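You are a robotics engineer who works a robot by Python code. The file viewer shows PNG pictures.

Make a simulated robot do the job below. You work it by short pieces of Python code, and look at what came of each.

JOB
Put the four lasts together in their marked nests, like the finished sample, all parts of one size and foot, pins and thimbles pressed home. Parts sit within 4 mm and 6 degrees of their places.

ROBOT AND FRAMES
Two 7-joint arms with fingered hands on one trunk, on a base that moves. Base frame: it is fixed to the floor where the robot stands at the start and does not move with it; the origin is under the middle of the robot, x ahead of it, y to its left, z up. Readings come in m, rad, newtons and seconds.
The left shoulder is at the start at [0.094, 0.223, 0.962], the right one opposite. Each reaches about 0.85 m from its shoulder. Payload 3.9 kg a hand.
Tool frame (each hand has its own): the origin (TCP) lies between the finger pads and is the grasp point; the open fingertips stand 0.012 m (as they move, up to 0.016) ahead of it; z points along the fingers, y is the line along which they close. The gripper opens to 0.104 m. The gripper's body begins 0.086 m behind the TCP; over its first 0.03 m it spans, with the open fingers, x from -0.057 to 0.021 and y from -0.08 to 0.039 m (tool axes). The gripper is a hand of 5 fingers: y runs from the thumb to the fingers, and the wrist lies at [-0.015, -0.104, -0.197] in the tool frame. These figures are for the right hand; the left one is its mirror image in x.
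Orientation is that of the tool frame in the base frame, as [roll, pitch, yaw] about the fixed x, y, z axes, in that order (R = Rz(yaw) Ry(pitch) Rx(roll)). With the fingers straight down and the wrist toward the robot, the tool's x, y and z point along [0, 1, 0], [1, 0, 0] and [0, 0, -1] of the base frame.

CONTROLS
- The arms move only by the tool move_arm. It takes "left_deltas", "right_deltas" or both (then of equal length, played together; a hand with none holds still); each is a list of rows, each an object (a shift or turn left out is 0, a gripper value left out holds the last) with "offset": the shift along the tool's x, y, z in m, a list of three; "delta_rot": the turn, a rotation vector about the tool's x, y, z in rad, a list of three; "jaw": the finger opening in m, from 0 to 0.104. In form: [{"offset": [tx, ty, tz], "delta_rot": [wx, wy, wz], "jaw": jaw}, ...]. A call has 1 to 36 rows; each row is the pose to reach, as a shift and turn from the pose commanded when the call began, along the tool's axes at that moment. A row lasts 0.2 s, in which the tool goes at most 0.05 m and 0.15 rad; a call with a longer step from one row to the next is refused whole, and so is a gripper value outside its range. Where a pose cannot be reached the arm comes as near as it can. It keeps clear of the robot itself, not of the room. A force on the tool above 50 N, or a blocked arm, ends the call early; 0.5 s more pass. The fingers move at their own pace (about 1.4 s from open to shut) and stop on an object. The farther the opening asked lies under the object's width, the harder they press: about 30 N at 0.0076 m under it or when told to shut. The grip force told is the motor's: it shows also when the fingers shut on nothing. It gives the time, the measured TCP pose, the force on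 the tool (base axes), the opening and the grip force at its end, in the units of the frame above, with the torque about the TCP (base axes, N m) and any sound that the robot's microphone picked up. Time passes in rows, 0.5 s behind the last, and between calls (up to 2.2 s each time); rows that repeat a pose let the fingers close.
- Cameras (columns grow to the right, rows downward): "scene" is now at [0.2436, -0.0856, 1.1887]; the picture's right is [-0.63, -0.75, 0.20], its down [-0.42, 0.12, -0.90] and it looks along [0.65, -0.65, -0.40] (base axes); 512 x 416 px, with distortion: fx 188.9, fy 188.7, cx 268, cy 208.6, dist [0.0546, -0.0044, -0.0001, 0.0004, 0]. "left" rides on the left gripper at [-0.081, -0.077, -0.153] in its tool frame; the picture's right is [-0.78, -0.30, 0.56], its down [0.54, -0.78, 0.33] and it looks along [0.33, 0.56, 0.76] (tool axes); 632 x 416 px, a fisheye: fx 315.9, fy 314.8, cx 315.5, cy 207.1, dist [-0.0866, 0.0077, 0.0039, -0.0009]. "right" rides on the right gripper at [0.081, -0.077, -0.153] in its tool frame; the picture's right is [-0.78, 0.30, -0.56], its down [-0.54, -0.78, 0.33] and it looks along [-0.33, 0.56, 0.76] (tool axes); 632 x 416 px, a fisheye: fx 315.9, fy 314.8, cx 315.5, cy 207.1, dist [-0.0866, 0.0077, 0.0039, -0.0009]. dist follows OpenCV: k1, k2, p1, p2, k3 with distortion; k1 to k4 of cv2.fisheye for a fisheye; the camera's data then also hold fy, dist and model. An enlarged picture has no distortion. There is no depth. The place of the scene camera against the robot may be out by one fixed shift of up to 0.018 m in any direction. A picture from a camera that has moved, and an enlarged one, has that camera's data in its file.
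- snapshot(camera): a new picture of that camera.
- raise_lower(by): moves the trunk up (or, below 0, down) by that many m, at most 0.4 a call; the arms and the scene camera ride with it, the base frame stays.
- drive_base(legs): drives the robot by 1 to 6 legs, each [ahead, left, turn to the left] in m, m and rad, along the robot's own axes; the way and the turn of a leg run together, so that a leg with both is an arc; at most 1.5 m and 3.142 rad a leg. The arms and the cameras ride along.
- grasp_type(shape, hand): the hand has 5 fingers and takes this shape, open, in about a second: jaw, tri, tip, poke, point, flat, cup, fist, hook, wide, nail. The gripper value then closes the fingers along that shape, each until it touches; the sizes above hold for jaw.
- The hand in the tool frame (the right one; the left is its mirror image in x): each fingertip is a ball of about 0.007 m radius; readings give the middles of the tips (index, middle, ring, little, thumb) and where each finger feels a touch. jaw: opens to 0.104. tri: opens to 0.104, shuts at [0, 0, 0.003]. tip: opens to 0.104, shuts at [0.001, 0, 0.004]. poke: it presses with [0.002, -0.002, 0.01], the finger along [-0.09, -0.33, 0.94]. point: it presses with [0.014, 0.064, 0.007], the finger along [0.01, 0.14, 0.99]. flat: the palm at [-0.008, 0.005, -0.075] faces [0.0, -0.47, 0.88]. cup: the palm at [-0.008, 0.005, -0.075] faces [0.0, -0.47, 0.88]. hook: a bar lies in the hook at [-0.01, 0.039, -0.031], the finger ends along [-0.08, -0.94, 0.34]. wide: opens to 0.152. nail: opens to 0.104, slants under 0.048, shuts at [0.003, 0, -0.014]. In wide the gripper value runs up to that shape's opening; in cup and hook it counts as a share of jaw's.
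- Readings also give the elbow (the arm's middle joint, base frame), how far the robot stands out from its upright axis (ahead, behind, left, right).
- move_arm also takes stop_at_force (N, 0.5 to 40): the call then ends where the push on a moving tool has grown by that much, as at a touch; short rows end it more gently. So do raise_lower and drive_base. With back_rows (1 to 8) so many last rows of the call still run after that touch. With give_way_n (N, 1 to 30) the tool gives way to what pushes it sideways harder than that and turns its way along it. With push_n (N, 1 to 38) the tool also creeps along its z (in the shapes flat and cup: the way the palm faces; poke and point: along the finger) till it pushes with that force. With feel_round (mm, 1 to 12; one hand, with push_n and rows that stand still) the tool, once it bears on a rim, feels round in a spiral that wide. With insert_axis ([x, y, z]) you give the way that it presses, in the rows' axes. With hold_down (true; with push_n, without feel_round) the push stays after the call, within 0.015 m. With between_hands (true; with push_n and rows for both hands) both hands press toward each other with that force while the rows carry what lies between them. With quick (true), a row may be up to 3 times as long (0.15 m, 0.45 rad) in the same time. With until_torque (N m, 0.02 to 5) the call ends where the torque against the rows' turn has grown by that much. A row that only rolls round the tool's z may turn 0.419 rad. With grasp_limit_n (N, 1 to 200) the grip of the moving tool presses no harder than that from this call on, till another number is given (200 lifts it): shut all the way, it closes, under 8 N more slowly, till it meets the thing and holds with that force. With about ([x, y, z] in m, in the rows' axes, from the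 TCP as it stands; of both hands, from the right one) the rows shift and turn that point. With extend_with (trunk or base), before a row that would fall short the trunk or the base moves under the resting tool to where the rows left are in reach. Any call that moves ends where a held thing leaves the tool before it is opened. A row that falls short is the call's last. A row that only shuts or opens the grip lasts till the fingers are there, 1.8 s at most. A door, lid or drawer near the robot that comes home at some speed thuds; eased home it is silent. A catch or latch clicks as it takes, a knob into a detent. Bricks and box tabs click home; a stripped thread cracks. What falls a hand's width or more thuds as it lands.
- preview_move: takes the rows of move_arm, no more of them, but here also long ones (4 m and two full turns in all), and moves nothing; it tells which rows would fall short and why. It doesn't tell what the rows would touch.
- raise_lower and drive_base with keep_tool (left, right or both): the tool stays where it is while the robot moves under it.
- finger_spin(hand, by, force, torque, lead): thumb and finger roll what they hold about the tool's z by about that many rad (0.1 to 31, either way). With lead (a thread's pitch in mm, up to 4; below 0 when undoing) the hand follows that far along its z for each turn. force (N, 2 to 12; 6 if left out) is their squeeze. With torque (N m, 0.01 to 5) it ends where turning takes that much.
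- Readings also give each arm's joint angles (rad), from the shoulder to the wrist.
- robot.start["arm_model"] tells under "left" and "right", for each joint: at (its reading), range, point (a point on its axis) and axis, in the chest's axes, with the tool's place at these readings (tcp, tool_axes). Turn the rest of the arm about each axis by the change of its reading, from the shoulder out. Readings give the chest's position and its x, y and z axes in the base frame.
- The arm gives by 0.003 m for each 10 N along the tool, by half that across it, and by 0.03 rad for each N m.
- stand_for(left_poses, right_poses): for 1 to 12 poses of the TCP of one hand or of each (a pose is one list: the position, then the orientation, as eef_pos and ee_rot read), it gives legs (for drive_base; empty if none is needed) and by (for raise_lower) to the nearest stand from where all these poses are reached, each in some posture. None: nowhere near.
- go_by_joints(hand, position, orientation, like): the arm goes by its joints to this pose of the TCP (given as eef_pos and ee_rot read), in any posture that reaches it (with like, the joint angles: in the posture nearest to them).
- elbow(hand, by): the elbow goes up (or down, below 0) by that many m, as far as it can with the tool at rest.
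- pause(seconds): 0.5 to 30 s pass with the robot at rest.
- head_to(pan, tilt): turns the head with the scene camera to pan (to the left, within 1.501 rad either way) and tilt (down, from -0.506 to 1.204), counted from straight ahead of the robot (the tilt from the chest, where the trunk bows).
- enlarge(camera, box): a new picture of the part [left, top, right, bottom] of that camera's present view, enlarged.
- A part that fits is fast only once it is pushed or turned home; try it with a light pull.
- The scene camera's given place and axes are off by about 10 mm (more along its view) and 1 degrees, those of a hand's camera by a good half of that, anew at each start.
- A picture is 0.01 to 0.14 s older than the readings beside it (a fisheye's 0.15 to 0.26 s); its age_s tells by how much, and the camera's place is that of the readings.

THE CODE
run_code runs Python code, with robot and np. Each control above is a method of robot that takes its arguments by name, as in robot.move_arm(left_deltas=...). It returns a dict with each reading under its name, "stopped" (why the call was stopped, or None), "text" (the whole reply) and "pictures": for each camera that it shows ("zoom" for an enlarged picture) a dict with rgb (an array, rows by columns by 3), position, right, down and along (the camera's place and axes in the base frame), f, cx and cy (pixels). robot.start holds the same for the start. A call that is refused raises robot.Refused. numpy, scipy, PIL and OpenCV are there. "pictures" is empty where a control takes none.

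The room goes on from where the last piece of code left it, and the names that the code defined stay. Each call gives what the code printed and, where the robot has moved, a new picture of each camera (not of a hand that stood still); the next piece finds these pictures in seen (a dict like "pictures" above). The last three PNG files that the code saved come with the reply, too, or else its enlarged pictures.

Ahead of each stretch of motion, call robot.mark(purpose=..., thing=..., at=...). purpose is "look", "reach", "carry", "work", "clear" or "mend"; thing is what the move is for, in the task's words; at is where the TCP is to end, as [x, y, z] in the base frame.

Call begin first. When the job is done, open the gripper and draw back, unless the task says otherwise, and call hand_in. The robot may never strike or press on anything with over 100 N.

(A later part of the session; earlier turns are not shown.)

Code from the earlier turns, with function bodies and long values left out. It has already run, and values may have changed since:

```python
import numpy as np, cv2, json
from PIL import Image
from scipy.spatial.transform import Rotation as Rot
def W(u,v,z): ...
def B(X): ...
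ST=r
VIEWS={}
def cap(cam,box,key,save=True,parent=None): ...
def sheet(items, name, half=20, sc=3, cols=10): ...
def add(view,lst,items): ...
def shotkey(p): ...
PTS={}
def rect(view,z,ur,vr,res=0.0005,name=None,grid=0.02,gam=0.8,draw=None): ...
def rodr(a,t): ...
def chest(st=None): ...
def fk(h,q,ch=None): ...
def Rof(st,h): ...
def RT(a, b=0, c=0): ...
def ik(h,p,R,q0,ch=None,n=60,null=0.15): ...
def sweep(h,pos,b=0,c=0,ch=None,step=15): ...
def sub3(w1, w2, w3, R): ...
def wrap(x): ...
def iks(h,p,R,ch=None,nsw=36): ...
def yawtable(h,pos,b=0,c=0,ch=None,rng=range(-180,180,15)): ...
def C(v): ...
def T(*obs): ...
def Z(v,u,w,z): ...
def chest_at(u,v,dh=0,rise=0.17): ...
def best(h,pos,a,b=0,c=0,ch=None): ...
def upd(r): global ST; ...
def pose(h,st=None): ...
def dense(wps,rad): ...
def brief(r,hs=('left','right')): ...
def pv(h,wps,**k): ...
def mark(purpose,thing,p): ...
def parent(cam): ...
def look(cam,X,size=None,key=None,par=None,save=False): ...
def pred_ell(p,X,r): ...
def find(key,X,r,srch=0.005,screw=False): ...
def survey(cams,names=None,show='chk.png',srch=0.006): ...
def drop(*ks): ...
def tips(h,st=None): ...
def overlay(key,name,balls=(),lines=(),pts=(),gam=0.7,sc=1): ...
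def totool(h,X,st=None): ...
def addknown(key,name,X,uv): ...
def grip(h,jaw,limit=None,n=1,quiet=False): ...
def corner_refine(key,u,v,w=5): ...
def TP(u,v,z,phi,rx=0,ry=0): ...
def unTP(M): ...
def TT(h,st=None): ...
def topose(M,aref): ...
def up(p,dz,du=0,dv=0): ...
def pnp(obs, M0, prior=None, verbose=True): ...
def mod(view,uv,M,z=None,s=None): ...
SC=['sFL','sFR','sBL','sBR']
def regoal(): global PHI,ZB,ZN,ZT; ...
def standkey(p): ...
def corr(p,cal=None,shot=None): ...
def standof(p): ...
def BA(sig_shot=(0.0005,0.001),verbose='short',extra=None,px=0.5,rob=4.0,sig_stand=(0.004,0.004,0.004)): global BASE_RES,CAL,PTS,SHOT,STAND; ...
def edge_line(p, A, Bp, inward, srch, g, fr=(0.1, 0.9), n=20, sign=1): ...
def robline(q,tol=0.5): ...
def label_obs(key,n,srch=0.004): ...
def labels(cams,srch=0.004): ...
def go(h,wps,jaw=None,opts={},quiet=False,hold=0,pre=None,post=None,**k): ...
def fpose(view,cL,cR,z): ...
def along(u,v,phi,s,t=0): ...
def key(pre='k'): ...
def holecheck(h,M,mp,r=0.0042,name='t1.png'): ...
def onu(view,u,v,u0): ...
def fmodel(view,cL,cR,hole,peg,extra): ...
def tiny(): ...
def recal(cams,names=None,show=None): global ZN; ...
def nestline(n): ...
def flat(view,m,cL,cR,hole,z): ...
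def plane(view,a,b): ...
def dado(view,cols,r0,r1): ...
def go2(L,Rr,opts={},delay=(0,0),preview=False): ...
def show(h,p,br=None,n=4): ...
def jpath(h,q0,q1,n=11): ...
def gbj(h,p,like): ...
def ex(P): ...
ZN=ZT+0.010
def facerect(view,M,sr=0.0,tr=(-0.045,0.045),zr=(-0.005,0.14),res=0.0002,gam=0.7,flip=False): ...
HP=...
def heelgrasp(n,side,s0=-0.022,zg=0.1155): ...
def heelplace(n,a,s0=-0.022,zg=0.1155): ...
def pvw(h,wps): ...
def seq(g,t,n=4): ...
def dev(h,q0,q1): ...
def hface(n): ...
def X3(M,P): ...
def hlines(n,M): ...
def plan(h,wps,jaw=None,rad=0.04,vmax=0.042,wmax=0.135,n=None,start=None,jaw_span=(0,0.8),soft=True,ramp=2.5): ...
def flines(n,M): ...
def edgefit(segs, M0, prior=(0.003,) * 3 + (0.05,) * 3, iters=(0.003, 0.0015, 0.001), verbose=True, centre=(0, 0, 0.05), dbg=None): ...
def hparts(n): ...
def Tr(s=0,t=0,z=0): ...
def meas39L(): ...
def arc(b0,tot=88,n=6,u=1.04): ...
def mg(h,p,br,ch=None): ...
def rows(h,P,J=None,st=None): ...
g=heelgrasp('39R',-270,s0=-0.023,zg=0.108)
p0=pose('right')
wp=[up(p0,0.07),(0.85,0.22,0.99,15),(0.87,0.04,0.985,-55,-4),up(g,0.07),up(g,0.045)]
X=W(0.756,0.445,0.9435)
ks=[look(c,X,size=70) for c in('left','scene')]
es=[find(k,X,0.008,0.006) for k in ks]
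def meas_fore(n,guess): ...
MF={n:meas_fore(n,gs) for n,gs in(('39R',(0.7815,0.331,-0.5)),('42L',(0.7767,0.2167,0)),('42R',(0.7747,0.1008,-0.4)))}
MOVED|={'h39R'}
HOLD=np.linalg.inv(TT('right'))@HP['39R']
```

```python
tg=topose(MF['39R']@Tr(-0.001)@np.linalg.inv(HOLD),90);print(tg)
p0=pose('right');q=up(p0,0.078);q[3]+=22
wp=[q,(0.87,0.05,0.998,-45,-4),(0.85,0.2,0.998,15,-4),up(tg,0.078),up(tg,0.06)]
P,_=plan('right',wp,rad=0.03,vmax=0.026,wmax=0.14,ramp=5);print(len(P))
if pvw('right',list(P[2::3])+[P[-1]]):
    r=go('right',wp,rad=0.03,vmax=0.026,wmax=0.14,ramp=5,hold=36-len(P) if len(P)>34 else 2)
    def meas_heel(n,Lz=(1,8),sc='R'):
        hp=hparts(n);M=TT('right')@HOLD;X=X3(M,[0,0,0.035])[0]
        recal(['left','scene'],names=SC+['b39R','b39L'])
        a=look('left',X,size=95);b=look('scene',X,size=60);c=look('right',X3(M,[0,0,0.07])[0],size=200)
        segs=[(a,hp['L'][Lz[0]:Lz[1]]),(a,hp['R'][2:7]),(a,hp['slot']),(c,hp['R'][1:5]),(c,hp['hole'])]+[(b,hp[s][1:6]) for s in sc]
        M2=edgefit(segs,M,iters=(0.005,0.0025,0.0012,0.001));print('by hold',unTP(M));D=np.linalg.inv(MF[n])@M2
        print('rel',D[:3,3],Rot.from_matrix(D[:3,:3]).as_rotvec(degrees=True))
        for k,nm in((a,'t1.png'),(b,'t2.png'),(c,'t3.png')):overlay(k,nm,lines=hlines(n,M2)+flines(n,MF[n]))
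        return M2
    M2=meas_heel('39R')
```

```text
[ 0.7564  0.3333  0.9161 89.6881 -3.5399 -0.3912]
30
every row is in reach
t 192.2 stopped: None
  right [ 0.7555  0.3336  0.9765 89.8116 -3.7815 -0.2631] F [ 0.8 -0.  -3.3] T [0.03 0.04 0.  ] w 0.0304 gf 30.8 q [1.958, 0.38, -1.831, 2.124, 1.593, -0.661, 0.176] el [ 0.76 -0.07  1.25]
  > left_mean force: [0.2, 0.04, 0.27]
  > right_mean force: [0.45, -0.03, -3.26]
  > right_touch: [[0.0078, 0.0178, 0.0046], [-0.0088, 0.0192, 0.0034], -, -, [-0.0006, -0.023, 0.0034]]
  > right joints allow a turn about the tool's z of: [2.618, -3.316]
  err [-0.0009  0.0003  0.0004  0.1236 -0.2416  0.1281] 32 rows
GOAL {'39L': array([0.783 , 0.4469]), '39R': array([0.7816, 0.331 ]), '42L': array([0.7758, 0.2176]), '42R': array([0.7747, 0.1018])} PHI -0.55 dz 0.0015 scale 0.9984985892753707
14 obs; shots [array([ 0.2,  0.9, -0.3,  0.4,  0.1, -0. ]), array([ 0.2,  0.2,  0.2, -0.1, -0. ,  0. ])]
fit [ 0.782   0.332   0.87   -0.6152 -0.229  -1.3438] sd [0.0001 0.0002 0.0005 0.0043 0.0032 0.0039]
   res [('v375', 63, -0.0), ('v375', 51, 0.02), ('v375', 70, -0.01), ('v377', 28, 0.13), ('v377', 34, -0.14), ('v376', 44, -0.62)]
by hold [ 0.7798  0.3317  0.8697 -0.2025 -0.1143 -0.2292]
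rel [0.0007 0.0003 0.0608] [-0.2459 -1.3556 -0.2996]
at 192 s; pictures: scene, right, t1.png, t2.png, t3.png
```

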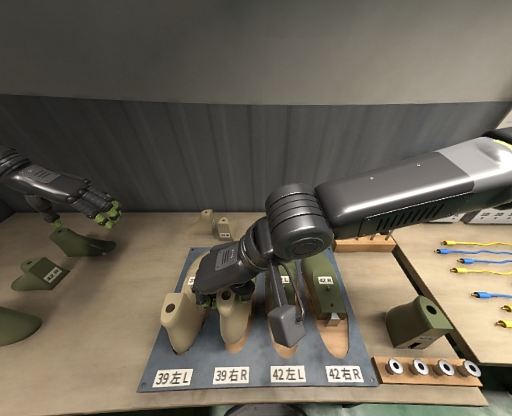

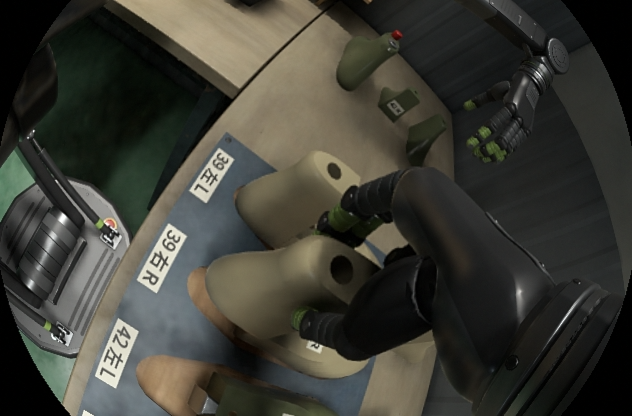

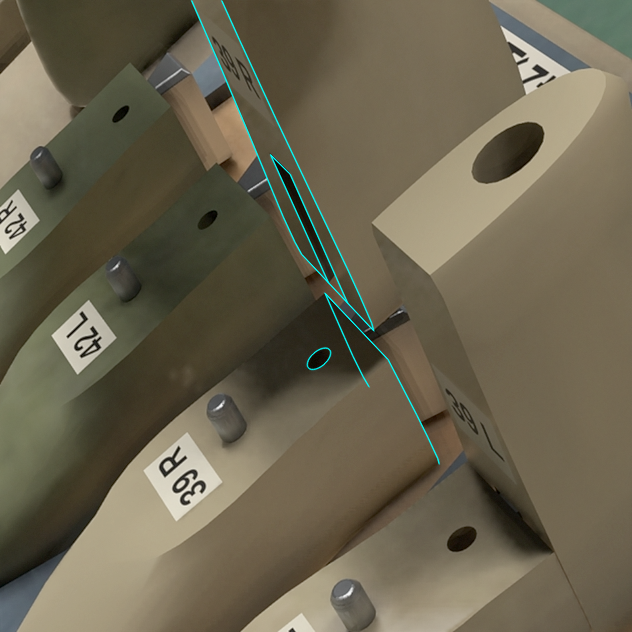

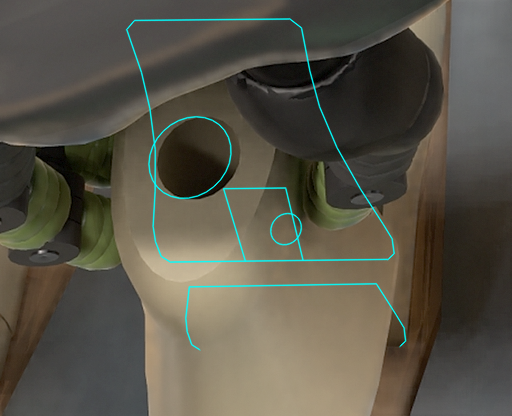

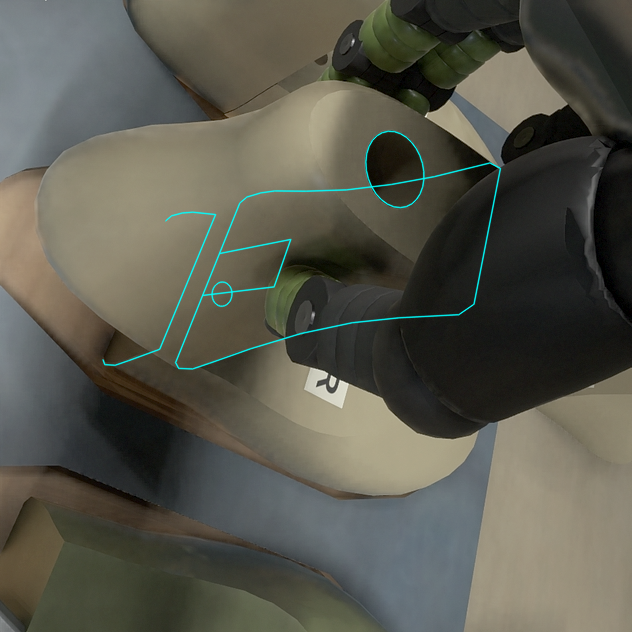

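```python
def meas_heel(n,Lz=(1,8),sc='R',left=True,M=None):
    hp=hparts(n);M=TT('right')@HOLD if M is None else M;X=X3(M,[0,0,0.035])[0]
    recal(['left','scene','right'],names=SC+['b39R','b39L'])
    a=look('left',X,size=95);b=look('scene',X3(M,[-0.01,0,0.07])[0],size=75);c=look('right',X3(M,[0,0,0.07])[0],size=200)
    segs=[(c,hp['R'][1:5]),(c,hp['hole']),(b,hp['hole'])]+[(b,hp[s][1:6]) for s in sc]
    if left:segs+=[(a,hp['L'][Lz[0]:Lz[1]]),(a,hp['R'][2:7]),(a,hp['slot'])]
    M2=edgefit(segs,M,iters=(0.005,0.0025,0.0012,0.001));print('by hold',unTP(TT('right')@HOLD));D=np.linalg.inv(MF[n])@M2
    print('rel',D[:3,3],Rot.from_matrix(D[:3,:3]).as_rotvec(degrees=True))
    for k,nm in((a,'t1.png'),(b,'t2.png'),(c,'t3.png')):overlay(k,nm,lines=hlines(n,M2)+flines(n,MF[n]))
    return M2
M2=meas_heel('39R',M=M2)
```

```text
GOAL {'39L': array([0.783, 0.447]), '39R': array([0.7815, 0.331 ]), '42L': array([0.7757, 0.2177]), '42R': array([0.7746, 0.1019])} PHI -0.56 dz 0.0015 scale 0.9985441664907858
27 obs; shots [array([ 0.3,  0.9, -0.3,  0.4,  0.3,  0.1]), array([ 0.2,  0.2,  0.2, -0.2,  0. , -0. ]), array([-0.2, -0.7, -0.3, -1.1,  0.3,  1.1])]
fit [ 0.7817  0.331   0.8706 -0.6245  0.0475 -1.3971] sd [0.0001 0.0002 0.0005 0.0028 0.0026 0.0039]
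   res [('v401', 28, -0.03), ('v401', 34, -0.06), ('v400', 34, -0.07), ('v400', 44, 0.01), ('v399', 61, -0.02), ('v399', 50, 0.04), ('v399', 70, -0.0)]
by hold [ 0.7798  0.3317  0.8697 -0.2025 -0.1143 -0.2292]
rel [ 0.0004 -0.0006  0.0614] [ 0.0303 -1.4097 -0.3056]
at 192 s; pictures: t1.png, t2.png, t3.png
```

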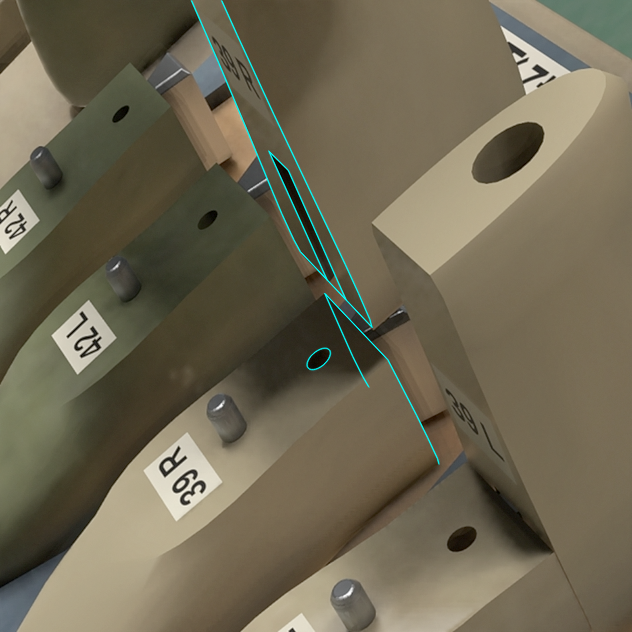

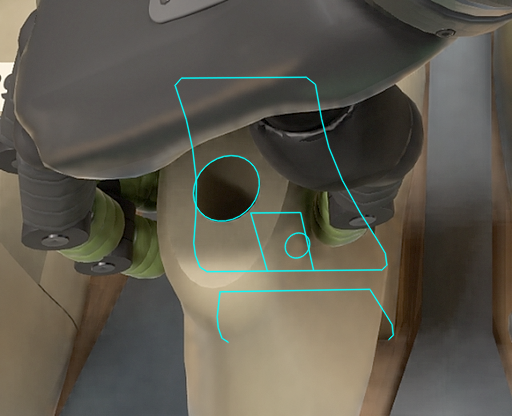

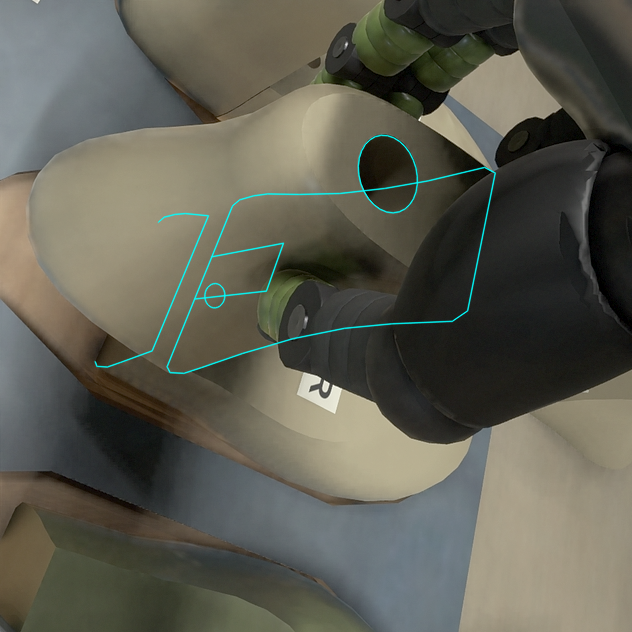

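```python
def insert_heel(n,M2,gap=0.001):
    global HOLD
    HOLD=np.linalg.inv(TT('right'))@M2
    tg=topose(MF[n]@Tr(-gap)@np.linalg.inv(HOLD),90);print(tg-pose('right'))
    mark('work','heel %s onto its dovetail'%n,tg)
    r=go('right',[up(tg,0.0515),up(tg,-0.004)],vmax=0.004,wmax=0.015,rad=0.0005,soft=False,opts={'stop_at_force':6})
    M=TT('right')@HOLD;print(unTP(M))
    a=look('left',X3(M,[0,0,0.05])[0],size=110);overlay(a,'t1.png',lines=hlines(n,M))
    return r
MOVED|={'n39R'}
r=insert_heel('39R',M2)
```

```text
[ 0.0012  0.0005 -0.0608  0.3072  1.4098  0.0233]
t 196.5 stopped: stopped in row 19 (right hand): the force on the tool changed by as much as was asked; the commanded pose now lies on the row's line, as far along as the tool got
  right [ 0.757   0.3349  0.9177 89.9262 -1.8908 -0.435 ] F [ 0.2 -0.2 -1.5] T [-0.04  0.01 -0.01] w 0.0301 gf 29.6 q [1.866, 0.351, -1.932, 2.098, 1.459, -0.578, 0.208] el [ 0.77 -0.06  1.22]
  > right_touch: [[0.0072, 0.0183, 0.0042], [-0.0079, 0.0197, 0.0042], -, -, [-0.0004, -0.0231, 0.004]]
  > right joints allow a turn about the tool's z of: [2.443, 0.0]
  > stopped in row 19 (right hand): the force on the tool changed by as much as was asked; the commanded pose now lies on the row's line, as far along as the tool got
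  err [ 0.0004  0.0008  0.006  -0.1926  0.481  -0.1952] 19 rows
[ 0.7798  0.3327  0.811  -0.5026  0.2049  0.4949]
at 197 s; pictures: scene, right, t1.png
```

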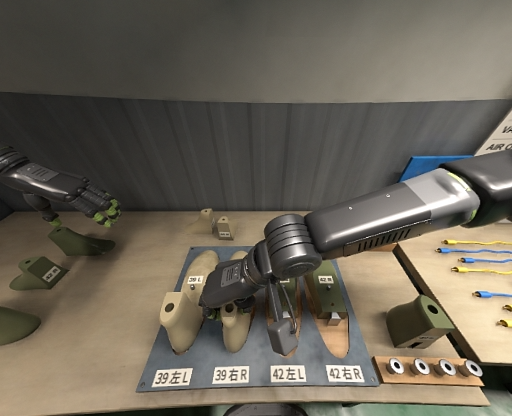

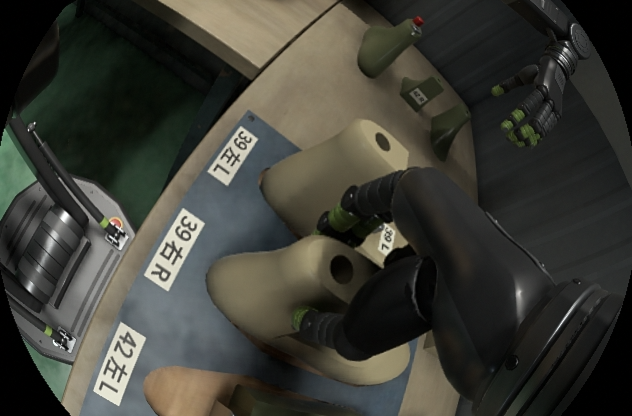

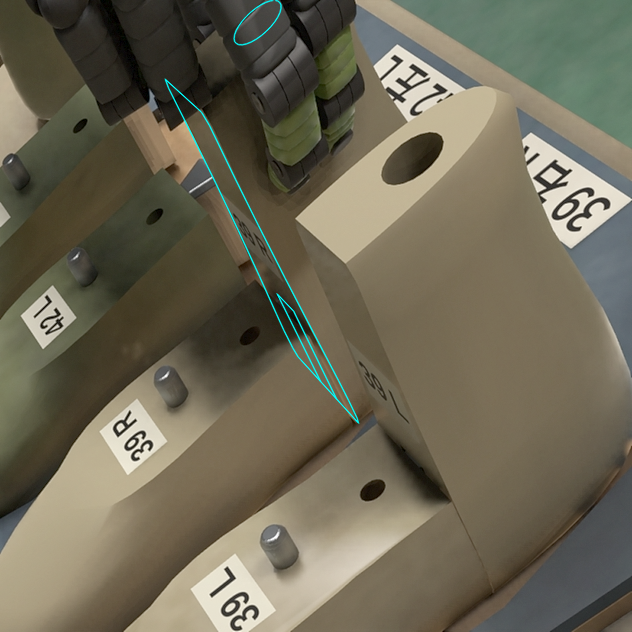

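```python
p0=pose('right')
for b in(-3,-7):
    g=heelgrasp('42L',-270,s0=-0.0245,zg=0.108);g[4]=b;t=heelplace('42L',90,-0.0245,0.108);t[4]=b
    mid=[(0.86,0.19,0.99,25,b),(0.86,0.02,0.985,-45,b)]
    print(b,end=' ');pvw('right',[up(p0,0.07)]+mid+[up(g,0.06),g,up(g,0.08)]+mid[::-1]+[up(t,0.08),t,t+[0,0,0,3,3,0]])
```

```text
-3 every row is in reach
-7 every row is in reach
at 197 s; pictures: scene
```

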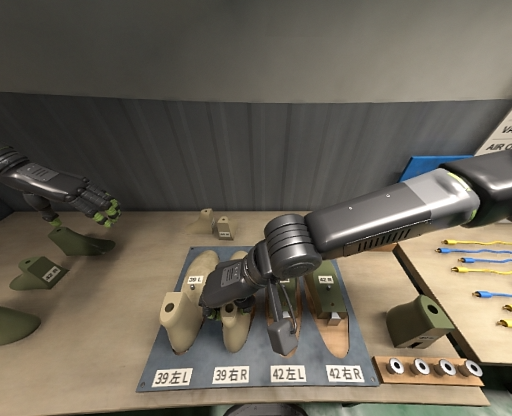

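```python
b=-4;g=heelgrasp('42L',-270,s0=-0.0245,zg=0.108);g[4]=b
mid=[(0.86,0.19,0.99,25,b),(0.86,0.02,0.985,-45,b)]
mark('clear','heel 39R',up(p0,0.07))
r=grip('right',0.064,quiet=True)
mark('reach','heel 42L',g)
r=go('right',[up(pose('right'),0.07)]+mid+[up(g,0.07),g],jaw=0.068,rad=0.035,vmax=0.036,wmax=0.14)
X=W(0.752,0.331,0.9435);ks=[look(c,X,size=70) for c in('left','scene')];es=[find(k,X,0.008,0.006) for k in ks]
if None not in es:print('39R top hole',T(*[(k,*e[:2]) for k,e in zip(ks,es)]))
cap('right',[200,120,440,416],'a84',save=False);overlay('a84','t1.png',lines=hlines('42L',HP['42L']),gam=0.6)
look('scene',W(0.78,0.33,0.87),size=110,key='a85',save=True)
```

```text
t 204.6 stopped: None
  right [  0.7441  -0.0622   0.9091 -89.6388  -3.8388   0.034 ] F [ 0.2 -0.7  0.3] T [ 0.01 -0.01 -0.02] w 0.0669 gf 0.0 q [2.063, 0.963, -2.269, 2.365, 1.403, -1.806, 2.864] el [ 0.65 -0.22  1.23]
  > right joints allow a turn about the tool's z of: [0.175, -0.349]
  err [ 0.0003 -0.0001  0.0016  0.3612  0.1612  0.034 ] 30 rows
Traceback (most recent call last):
  File "code113", line 7, in <module>
    X=W(0.752,0.331,0.9435);ks=[look(c,X,size=70) for c in('left','scene')];es=[find(k,X,0.008,0.006) for k in ks]
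                                                                                ~~~~^^^^^^^^^^^^^^^^^
  File "code22", line 18, in find
    p=C(key);u,v,a,b,an=pred_ell(p,X,r);g=np.log(p['rgb'].astype(np.float32).mean(2)+8)
  File "code17", line 1, in C
    def C(v): return corr(VIEWS[v])
                          ~~~~~^^^
KeyError: None
at 205 s; pictures: scene, right, 941_zoom.png
```

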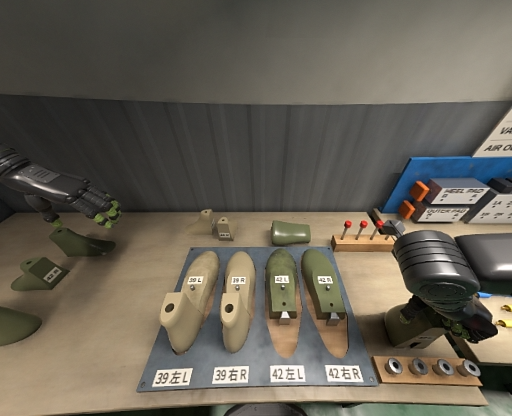

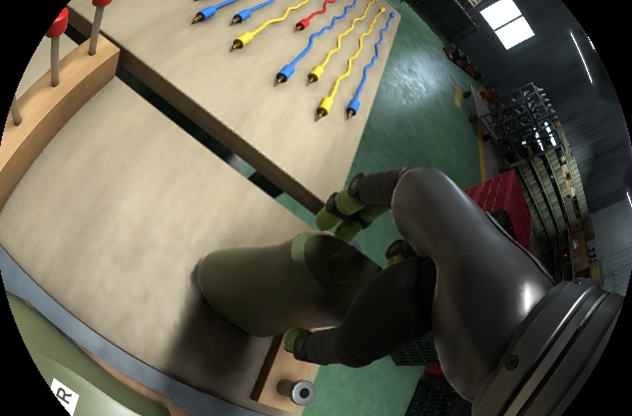

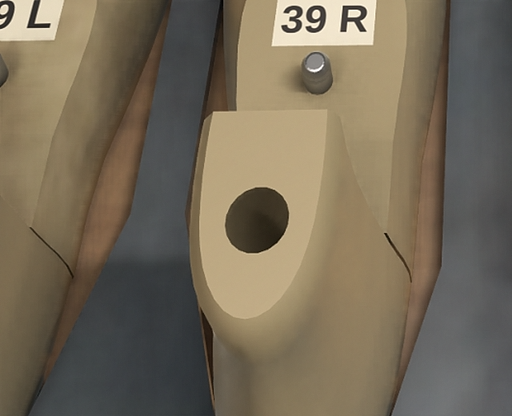

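```python
k=ks[1];e=find(k,X,0.008,0.006);print('39R top hole',Z(k,e[0],e[1],0.944))
MOVED|={'h42L'}
r=grip('right',0.0)
HOLD=np.linalg.inv(TT('right'))@HP['42L']
cap('right',[200,120,440,416],'a84',save=False);overlay('a84','t1.png',lines=hlines('42L',HP['42L']),gam=0.6)
mark('carry','heel 42L',heelplace('42L',90))
r=go('right',[up(pose('right'),0.008)],vmax=0.003,soft=False,hold=1)
cap('right',[200,120,440,416],'a86',save=False);overlay('a86','t2.png',lines=hlines('42L',TT('right')@HOLD),gam=0.6)
```

```text
39R top hole [0.7506 0.3324 0.944 ]
t 206.5 stopped: None
  right [  0.7447  -0.0618   0.9081 -89.5242  -3.8388   0.034 ] F [0.6 0.  1.1] T [ 0.06 -0.   -0.02] w 0.0345 gf 29.9 q [2.063, 0.962, -2.267, 2.367, 1.403, -1.806, 2.866] el [ 0.65 -0.22  1.23]
  > left_mean force: [0.02, 0.12, -0.06]
  > right_mean force: [-0.02, 0.08, 0.58]
  > right_touch: [[0.0095, 0.0205, 0.0043], [-0.0089, 0.0219, 0.0037], -, -, [-0.0005, -0.024, 0.0037]]
  > right joints allow a turn about the tool's z of: [0.175, -0.349]
  tips [[0.0086, 0.0242, 0.0034], [-0.0081, 0.0257, 0.0045], [-0.0238, -0.007, -0.0609], [-0.0361, -0.0071, -0.0657], [0.0002, -0.0277, 0.0034]]
t 208.1 stopped: None
  right [  0.7438  -0.0612   0.9166 -89.6961  -3.9534  -0.0913] F [ 0.4 -0.5 -4.5] T [ 0.01  0.04 -0.05] w 0.0333 gf 30.1 q [2.082, 0.969, -2.253, 2.368, 1.426, -1.822, 2.854] el [ 0.65 -0.22  1.23]
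  > right_touch: [[0.0085, 0.0205, 0.0042], [-0.0094, 0.0201, 0.0046], -, -, [0.0, -0.024, 0.0038]]
  > right joints allow a turn about the tool's z of: [0.175, -0.349]
  err [-0.0009  0.0006  0.0005 -0.1719 -0.1146 -0.1252] 6 rows
at 208 s; pictures: scene, right, t1.png, t2.png
```

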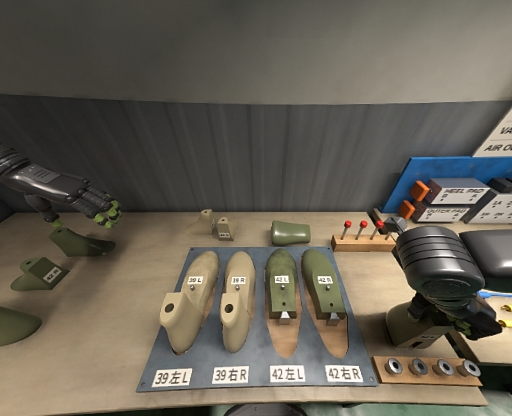

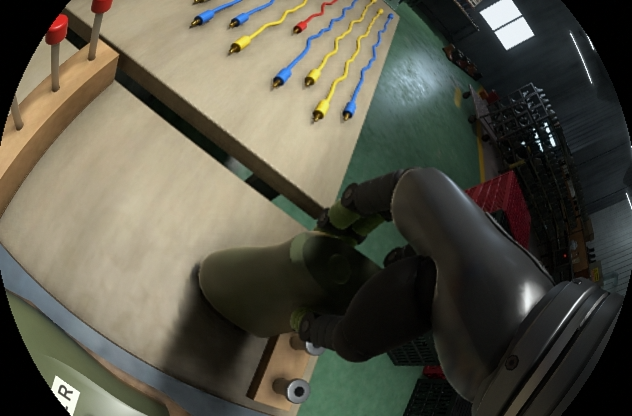

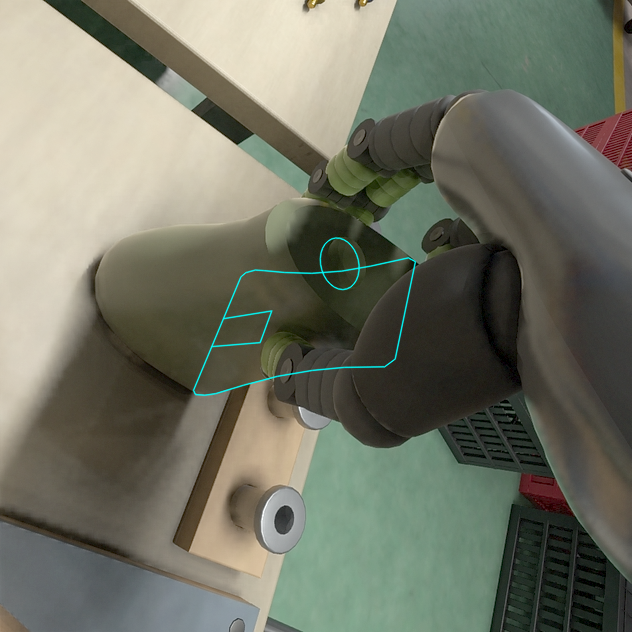

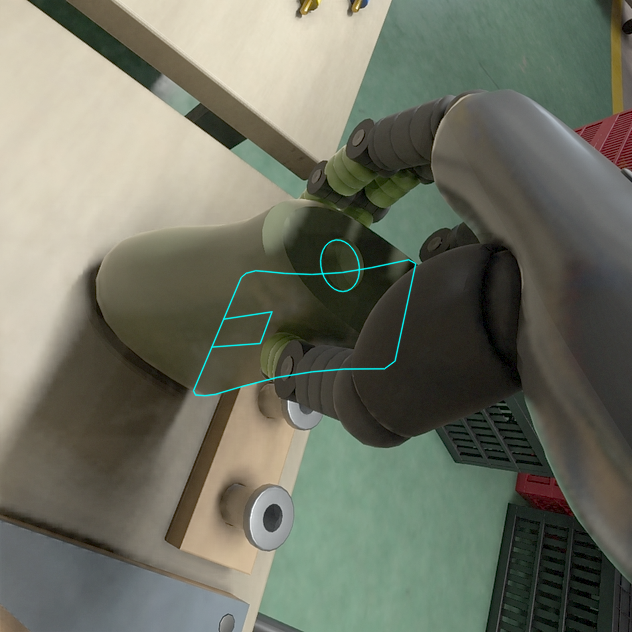

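```python
tg=topose(MF['42L']@Tr(-0.001)@np.linalg.inv(HOLD),90);print(tg)
p0=pose('right');q=up(p0,0.078,0.035);q[3]+=12
wp=[q,(0.86,0.02,0.998,-40,-4),(0.85,0.17,0.998,28,-4),up(tg,0.078),up(tg,0.06)]
P,_=plan('right',wp,rad=0.03,vmax=0.024,wmax=0.135,ramp=6);print(len(P))
if pvw('right',list(P[2::3])+[P[-1]]):
    r=go('right',wp,rad=0.03,vmax=0.024,wmax=0.135,ramp=6,hold=min(2,36-len(P)))
    MOVED|={'n42L'}
    M2=meas_heel('42L',sc='')
```

```text
[ 0.7498  0.2167  0.9181 90.5787 -3.8475  0.0401]
31
every row is in reach
t 214.7 stopped: None
  right [ 0.7509  0.2146  0.9779 90.3846 -3.7815  0.1485] F [ 0.  -0.3 -3.3] T [ 0.01  0.01 -0.03] w 0.0337 gf 30.3 q [2.019, 0.789, -1.909, 2.309, 1.785, -0.702, -0.185] el [ 0.7  -0.18  1.24]
  > left_mean force: [-0.06, -0.11, 0.0]
  > right_mean force: [-0.03, -0.04, -3.19]
  > right_touch: [[0.0073, 0.0202, 0.0038], [-0.0087, 0.0209, 0.0047], -, -, [-0.0006, -0.0239, 0.0042]]
  > right joints allow a turn about the tool's z of: [0.524, -3.316]
  err [ 0.0011 -0.0021 -0.0002 -0.1941  0.066   0.1085] 33 rows
GOAL {'39L': array([0.783, 0.447]), '39R': array([0.7815, 0.3311]), '42L': array([0.7757, 0.2178]), '42R': array([0.7745, 0.102 ])} PHI -0.57 dz 0.0015 scale 0.998568246871389
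32 obs; shots [array([-0.4, -0.1, -0.4,  1. ,  0. ,  0.1]), array([-0. ,  0.1,  0.1, -0. , -0.3,  0.2]), array([-0.3, -0.3, -0.3,  0.2, -0.1,  1.3])]
Traceback (most recent call last):
  File "code115", line 8, in <module>
    M2=meas_heel('42L',sc='')
  File "code110", line 7, in meas_heel
    M2=edgefit(segs,M,iters=(0.005,0.0025,0.0012,0.001));print('by hold',unTP(TT('right')@HOLD));D=np.linalg.inv(MF[n])@M2
  File "code97", line 11, in edgefit
    if v not in G:G[v]=gaussian_filter(np.log(VIEWS[v]['rgb'].astype(float)+12),(0.9,0.9,0))
                                              ~~~~~^^^
KeyError: None
at 215 s; pictures: scene, right, 979_zoom.png, 985_zoom.png, 987_zoom.png
```

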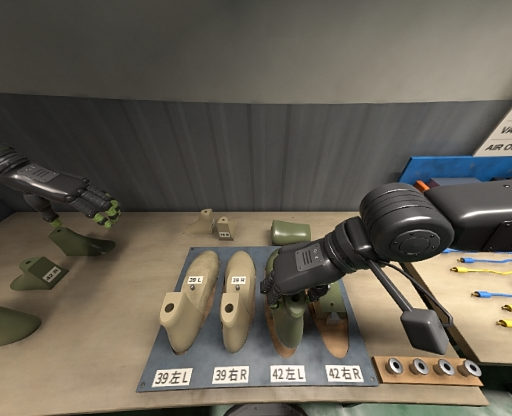

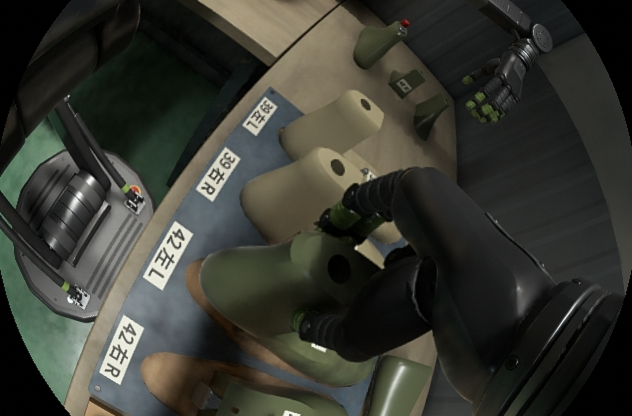

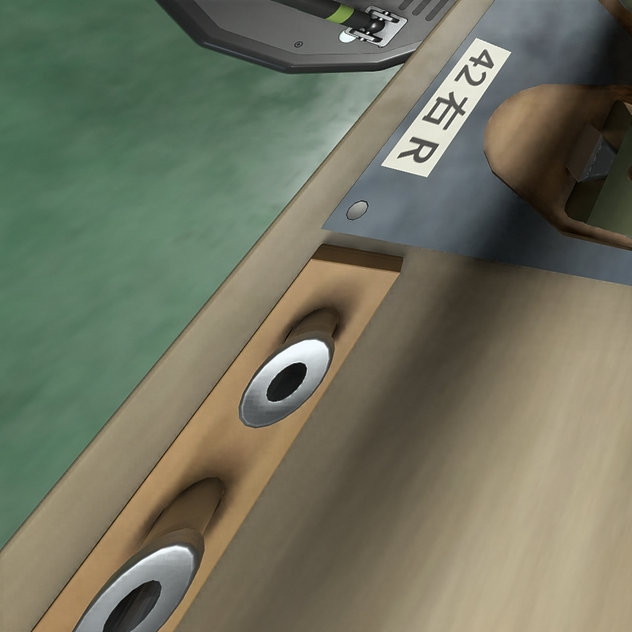

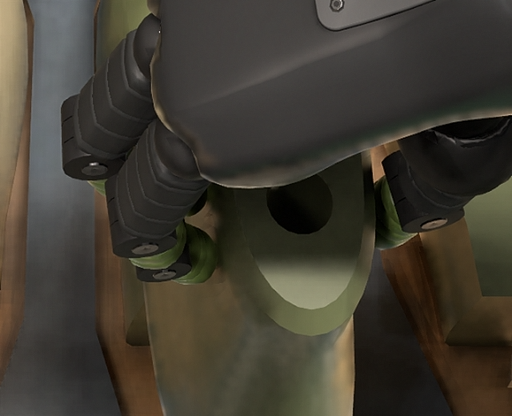

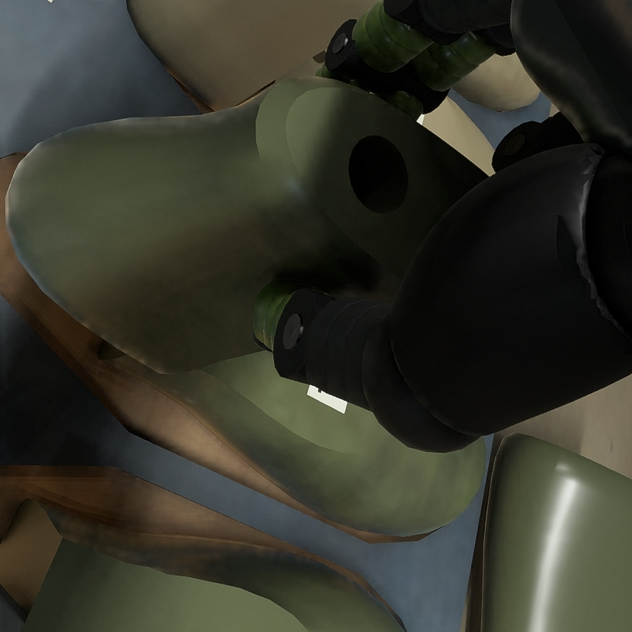

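```python
import inspect
print(pose('right'),pose('left'))
```

```text
[ 0.7509  0.2146  0.9779 90.3846 -3.7815  0.1485] [  0.9306   0.6842   1.0022 -89.9825  -0.1146   0.034 ]
at 215 s; pictures: none, as the robot has not moved
```

```python
M=TT('right')@HOLD
print(unTP(M), unTP(MF['42L']))
for cam in ['left','scene','right']:
    Image.fromarray(parent(cam)['rgb']).save('p_'+cam+'.png')
```

```text
[ 0.7762  0.2147  0.869  -0.0989 -0.1148  0.0563] [ 0.7763  0.217   0.8093  0.1025 -0.006  -0.0088]
at 215 s; pictures: p_left.png, p_scene.png, p_right.png
```

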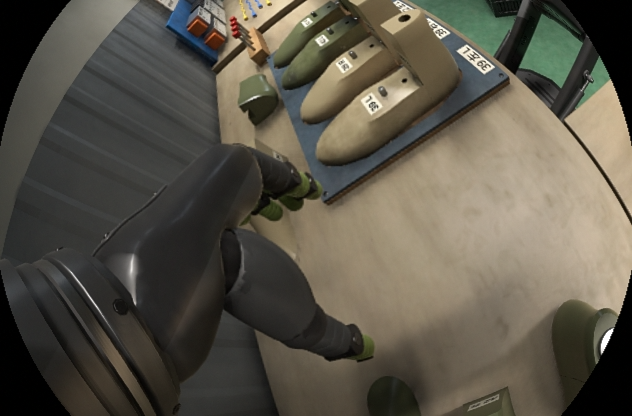

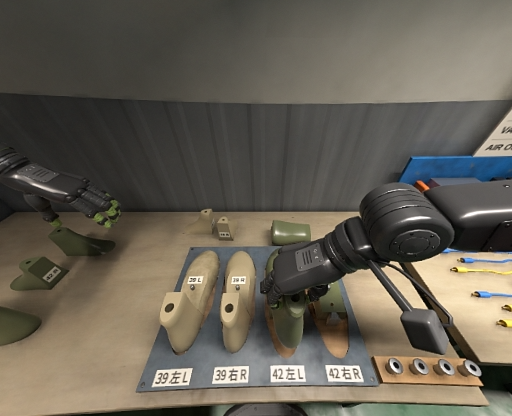

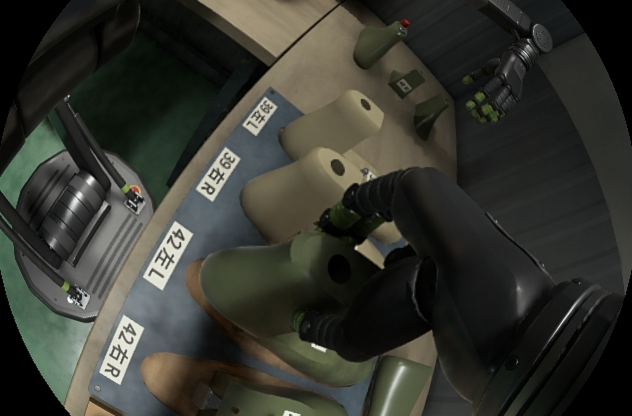

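```python
def meas_heel(n,Lz=(1,8),sc='R',left=True,M=None,fore=True):
    hp=hparts(n);M=TT('right')@HOLD if M is None else M;X=X3(M,[0,0,0.035])[0]
    recal(['left','scene','right'],names=SC+['b39R','b39L'])
    a=look('left',X,size=95) if left else None
    b=look('scene',X3(M,[-0.01,0,0.07])[0],size=75);c=look('right',X3(M,[0,0,0.07])[0],size=200)
    segs=[(c,hp['R'][1:5]),(c,hp['hole']),(b,hp['hole'])]+[(b,hp[s][1:6]) for s in sc]
    if a:segs+=[(a,hp['L'][Lz[0]:Lz[1]]),(a,hp['R'][2:7]),(a,hp['slot'])]
    M2=edgefit(segs,M,iters=(0.005,0.0025,0.0012,0.001));print('by hold',unTP(TT('right')@HOLD));D=np.linalg.inv(MF[n])@M2
    print('rel',D[:3,3],Rot.from_matrix(D[:3,:3]).as_rotvec(degrees=True))
    for k,nm in((a,'t1.png'),(b,'t2.png'),(c,'t3.png')):
        if k:overlay(k,nm,lines=hlines(n,M2)+flines(n,MF[n]))
    return M2,b,c
M2,b,c=meas_heel('42L',sc='L',left=False)
Image.fromarray(VIEWS[b]['rgb']).save('t1.png')
```

```text
GOAL {'39L': array([0.783 , 0.4471]), '39R': array([0.7815, 0.3311]), '42L': array([0.7757, 0.2178]), '42R': array([0.7745, 0.102 ])} PHI -0.57 dz 0.0015 scale 0.9985755082987952
32 obs; shots [array([-0.4, -0.1, -0.5,  1. , -0. ,  0.2]), array([-0. ,  0.2,  0.2, -0.1, -0.3,  0.2]), array([-0.3, -0.3, -0.3,  0.3, -0.1,  1.1])]
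fit [ 0.7738  0.2129  0.8691  0.1816 -0.1775  0.0776] sd [0.0003 0.0007 0.0004 0.0048 0.0033 0.0335]
   res [('v453', 28, -0.05), ('v453', 34, -0.13), ('v452', 34, -0.06), ('v452', 41, -0.21)]
by hold [ 0.7762  0.2147  0.869  -0.0989 -0.1148  0.0563]
rel [-0.0025 -0.0041  0.0599] [-0.1715  0.0863  0.0792]
at 215 s; pictures: t2.png, t3.png, t1.png
```

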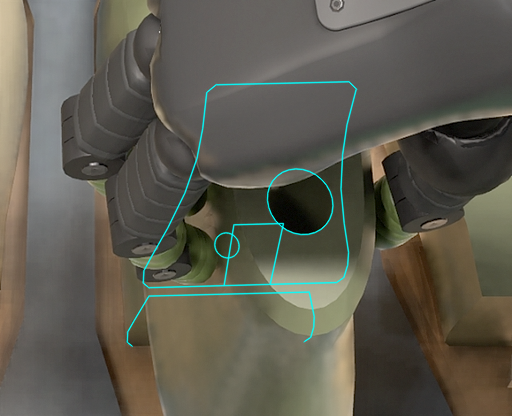

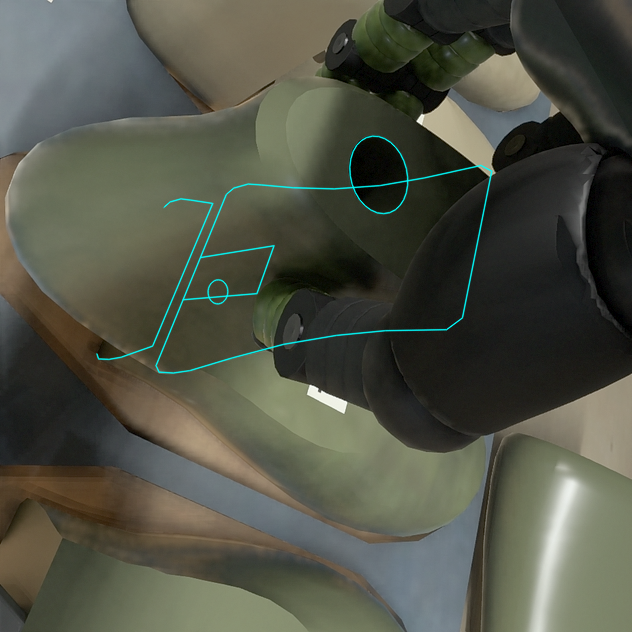

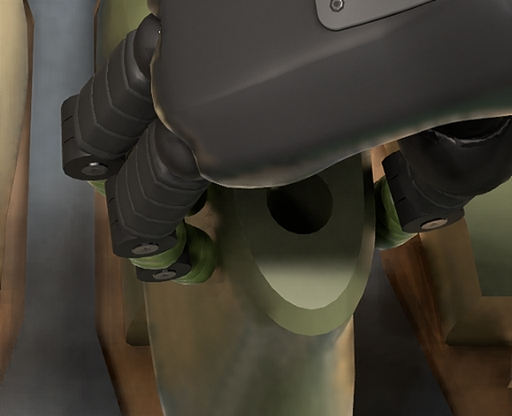

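```python
print({k:np.round(B(v),4) for k,v in PTS.items() if k[0] in 'bpt'})
print(MOVED)
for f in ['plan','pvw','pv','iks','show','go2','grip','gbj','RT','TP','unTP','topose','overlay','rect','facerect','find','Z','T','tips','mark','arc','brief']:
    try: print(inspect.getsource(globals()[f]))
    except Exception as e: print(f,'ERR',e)
k=look('scene',W(1.07,0.43,0.85),size=70,key='a87',save=True)
```

```text
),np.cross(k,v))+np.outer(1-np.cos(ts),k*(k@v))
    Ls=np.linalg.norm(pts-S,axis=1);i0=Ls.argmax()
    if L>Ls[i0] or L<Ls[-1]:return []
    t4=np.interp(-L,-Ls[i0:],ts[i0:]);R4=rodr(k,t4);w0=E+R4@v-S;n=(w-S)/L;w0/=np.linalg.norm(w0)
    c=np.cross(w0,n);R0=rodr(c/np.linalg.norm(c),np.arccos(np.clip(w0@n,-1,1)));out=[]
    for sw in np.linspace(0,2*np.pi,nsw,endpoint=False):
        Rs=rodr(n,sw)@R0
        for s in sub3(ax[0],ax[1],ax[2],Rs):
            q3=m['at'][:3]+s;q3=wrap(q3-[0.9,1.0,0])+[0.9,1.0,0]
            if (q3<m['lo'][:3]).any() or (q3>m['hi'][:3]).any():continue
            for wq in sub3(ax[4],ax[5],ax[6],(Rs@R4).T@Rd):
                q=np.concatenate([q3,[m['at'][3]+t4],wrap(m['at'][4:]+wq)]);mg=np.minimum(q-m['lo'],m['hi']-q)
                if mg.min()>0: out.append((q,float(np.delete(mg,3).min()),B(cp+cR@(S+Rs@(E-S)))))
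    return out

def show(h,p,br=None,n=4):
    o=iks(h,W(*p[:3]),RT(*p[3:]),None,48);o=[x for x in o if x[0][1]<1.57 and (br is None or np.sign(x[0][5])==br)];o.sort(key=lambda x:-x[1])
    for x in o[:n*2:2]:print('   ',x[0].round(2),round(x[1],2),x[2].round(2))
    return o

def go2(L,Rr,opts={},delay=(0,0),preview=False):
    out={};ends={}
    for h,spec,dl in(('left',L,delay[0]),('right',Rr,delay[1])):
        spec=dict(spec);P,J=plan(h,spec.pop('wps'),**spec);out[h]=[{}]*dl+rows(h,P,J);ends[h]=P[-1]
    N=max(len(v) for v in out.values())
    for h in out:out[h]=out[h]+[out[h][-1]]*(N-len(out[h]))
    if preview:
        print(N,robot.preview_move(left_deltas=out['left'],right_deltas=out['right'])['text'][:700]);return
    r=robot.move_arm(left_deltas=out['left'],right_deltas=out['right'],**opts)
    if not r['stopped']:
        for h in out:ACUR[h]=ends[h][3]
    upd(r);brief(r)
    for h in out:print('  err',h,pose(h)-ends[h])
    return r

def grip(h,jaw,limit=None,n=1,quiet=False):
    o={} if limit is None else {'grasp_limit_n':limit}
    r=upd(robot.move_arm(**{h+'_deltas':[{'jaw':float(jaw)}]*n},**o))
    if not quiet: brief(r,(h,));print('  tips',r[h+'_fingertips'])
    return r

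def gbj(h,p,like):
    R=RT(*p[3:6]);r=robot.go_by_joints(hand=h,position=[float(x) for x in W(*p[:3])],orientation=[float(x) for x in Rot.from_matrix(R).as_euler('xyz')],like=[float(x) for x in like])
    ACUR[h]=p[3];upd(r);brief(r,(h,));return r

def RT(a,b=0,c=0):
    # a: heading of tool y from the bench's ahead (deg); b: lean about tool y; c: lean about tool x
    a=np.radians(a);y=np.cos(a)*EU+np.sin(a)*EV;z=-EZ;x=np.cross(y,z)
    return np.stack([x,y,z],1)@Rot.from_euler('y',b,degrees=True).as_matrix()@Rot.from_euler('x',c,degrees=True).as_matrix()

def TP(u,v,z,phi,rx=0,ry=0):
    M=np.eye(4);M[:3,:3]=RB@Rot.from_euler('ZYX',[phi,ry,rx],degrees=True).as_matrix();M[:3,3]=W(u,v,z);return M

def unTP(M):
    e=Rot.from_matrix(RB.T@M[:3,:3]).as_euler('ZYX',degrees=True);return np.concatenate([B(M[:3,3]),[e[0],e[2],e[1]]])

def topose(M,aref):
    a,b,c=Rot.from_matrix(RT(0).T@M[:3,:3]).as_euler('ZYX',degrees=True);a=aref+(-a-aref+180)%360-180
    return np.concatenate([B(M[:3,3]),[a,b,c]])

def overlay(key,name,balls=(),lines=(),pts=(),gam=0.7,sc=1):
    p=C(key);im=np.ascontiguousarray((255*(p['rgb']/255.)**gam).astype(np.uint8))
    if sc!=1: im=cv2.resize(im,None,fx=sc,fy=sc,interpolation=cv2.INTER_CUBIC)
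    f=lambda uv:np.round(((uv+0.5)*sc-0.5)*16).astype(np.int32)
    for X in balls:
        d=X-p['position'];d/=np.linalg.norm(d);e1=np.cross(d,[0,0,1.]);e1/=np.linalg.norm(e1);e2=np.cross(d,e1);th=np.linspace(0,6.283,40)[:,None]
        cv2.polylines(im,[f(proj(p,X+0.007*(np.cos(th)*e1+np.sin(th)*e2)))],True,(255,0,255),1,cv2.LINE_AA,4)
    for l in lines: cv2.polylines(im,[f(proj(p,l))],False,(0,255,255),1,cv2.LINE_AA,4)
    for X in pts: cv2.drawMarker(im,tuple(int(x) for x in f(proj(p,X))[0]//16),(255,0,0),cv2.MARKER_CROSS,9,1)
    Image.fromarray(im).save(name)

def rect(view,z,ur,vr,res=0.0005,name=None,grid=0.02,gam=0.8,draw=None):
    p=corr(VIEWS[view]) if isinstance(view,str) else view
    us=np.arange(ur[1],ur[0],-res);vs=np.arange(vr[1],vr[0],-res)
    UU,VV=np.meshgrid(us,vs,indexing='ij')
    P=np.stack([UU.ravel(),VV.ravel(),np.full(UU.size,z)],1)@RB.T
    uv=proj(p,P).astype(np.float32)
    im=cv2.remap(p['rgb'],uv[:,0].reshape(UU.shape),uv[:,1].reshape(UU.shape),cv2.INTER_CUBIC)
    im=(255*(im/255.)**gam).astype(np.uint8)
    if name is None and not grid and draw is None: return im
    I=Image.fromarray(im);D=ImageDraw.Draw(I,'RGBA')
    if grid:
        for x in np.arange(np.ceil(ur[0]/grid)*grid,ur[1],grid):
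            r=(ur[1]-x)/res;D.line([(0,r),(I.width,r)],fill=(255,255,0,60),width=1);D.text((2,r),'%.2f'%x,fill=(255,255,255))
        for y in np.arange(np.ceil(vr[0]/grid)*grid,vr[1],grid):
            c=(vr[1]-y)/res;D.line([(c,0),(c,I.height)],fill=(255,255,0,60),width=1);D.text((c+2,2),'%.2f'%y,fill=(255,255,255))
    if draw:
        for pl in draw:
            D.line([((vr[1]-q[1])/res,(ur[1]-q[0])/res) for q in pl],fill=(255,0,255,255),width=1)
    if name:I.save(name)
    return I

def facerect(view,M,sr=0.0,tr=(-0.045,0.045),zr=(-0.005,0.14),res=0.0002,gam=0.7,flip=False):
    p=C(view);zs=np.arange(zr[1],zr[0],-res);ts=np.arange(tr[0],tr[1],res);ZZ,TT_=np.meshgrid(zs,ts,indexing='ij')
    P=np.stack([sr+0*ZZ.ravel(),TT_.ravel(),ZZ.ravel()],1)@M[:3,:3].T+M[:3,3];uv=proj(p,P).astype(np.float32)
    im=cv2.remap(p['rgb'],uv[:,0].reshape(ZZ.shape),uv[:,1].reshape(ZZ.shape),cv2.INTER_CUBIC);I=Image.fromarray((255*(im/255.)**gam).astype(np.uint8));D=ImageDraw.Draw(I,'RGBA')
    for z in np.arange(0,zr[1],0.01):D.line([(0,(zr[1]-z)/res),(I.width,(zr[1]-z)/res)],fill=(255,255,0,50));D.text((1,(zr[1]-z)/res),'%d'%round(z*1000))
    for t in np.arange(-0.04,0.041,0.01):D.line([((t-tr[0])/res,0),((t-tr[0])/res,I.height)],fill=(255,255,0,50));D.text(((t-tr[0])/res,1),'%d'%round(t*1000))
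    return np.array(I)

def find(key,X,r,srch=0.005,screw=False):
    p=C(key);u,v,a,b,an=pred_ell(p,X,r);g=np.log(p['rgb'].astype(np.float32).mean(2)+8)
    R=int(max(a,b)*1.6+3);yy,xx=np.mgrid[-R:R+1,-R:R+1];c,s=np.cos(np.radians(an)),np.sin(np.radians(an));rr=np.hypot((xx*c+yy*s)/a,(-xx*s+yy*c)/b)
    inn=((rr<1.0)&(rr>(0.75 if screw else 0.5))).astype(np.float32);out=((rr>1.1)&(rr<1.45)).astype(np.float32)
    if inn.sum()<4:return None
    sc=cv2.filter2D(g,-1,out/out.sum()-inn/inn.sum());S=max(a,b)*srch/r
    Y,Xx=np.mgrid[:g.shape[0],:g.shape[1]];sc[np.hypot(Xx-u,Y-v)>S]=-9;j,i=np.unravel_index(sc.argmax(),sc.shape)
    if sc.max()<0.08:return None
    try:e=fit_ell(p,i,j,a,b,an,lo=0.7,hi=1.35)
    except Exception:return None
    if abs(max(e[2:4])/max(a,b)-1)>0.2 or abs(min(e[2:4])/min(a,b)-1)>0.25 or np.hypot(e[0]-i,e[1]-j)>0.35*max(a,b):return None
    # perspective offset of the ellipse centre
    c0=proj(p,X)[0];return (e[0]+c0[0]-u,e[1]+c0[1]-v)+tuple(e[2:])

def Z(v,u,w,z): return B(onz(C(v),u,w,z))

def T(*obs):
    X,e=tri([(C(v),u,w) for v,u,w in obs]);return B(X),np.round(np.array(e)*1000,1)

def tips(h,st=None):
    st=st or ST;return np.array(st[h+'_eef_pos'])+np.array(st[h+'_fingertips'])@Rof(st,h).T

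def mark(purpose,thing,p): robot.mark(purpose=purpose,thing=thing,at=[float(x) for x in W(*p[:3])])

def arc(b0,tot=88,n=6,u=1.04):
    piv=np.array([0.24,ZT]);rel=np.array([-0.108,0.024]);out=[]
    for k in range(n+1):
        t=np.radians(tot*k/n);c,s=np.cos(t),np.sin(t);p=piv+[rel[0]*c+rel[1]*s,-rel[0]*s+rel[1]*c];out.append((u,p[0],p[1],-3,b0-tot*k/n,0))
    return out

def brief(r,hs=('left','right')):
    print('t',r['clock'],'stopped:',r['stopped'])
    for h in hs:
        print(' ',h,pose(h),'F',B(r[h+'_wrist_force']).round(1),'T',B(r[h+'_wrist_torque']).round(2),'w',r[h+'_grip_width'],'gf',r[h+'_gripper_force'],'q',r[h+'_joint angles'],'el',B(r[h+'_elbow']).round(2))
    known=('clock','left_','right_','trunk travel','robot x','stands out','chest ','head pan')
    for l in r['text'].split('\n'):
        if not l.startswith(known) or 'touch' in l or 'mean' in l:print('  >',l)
at 215 s; pictures: a87.png
```

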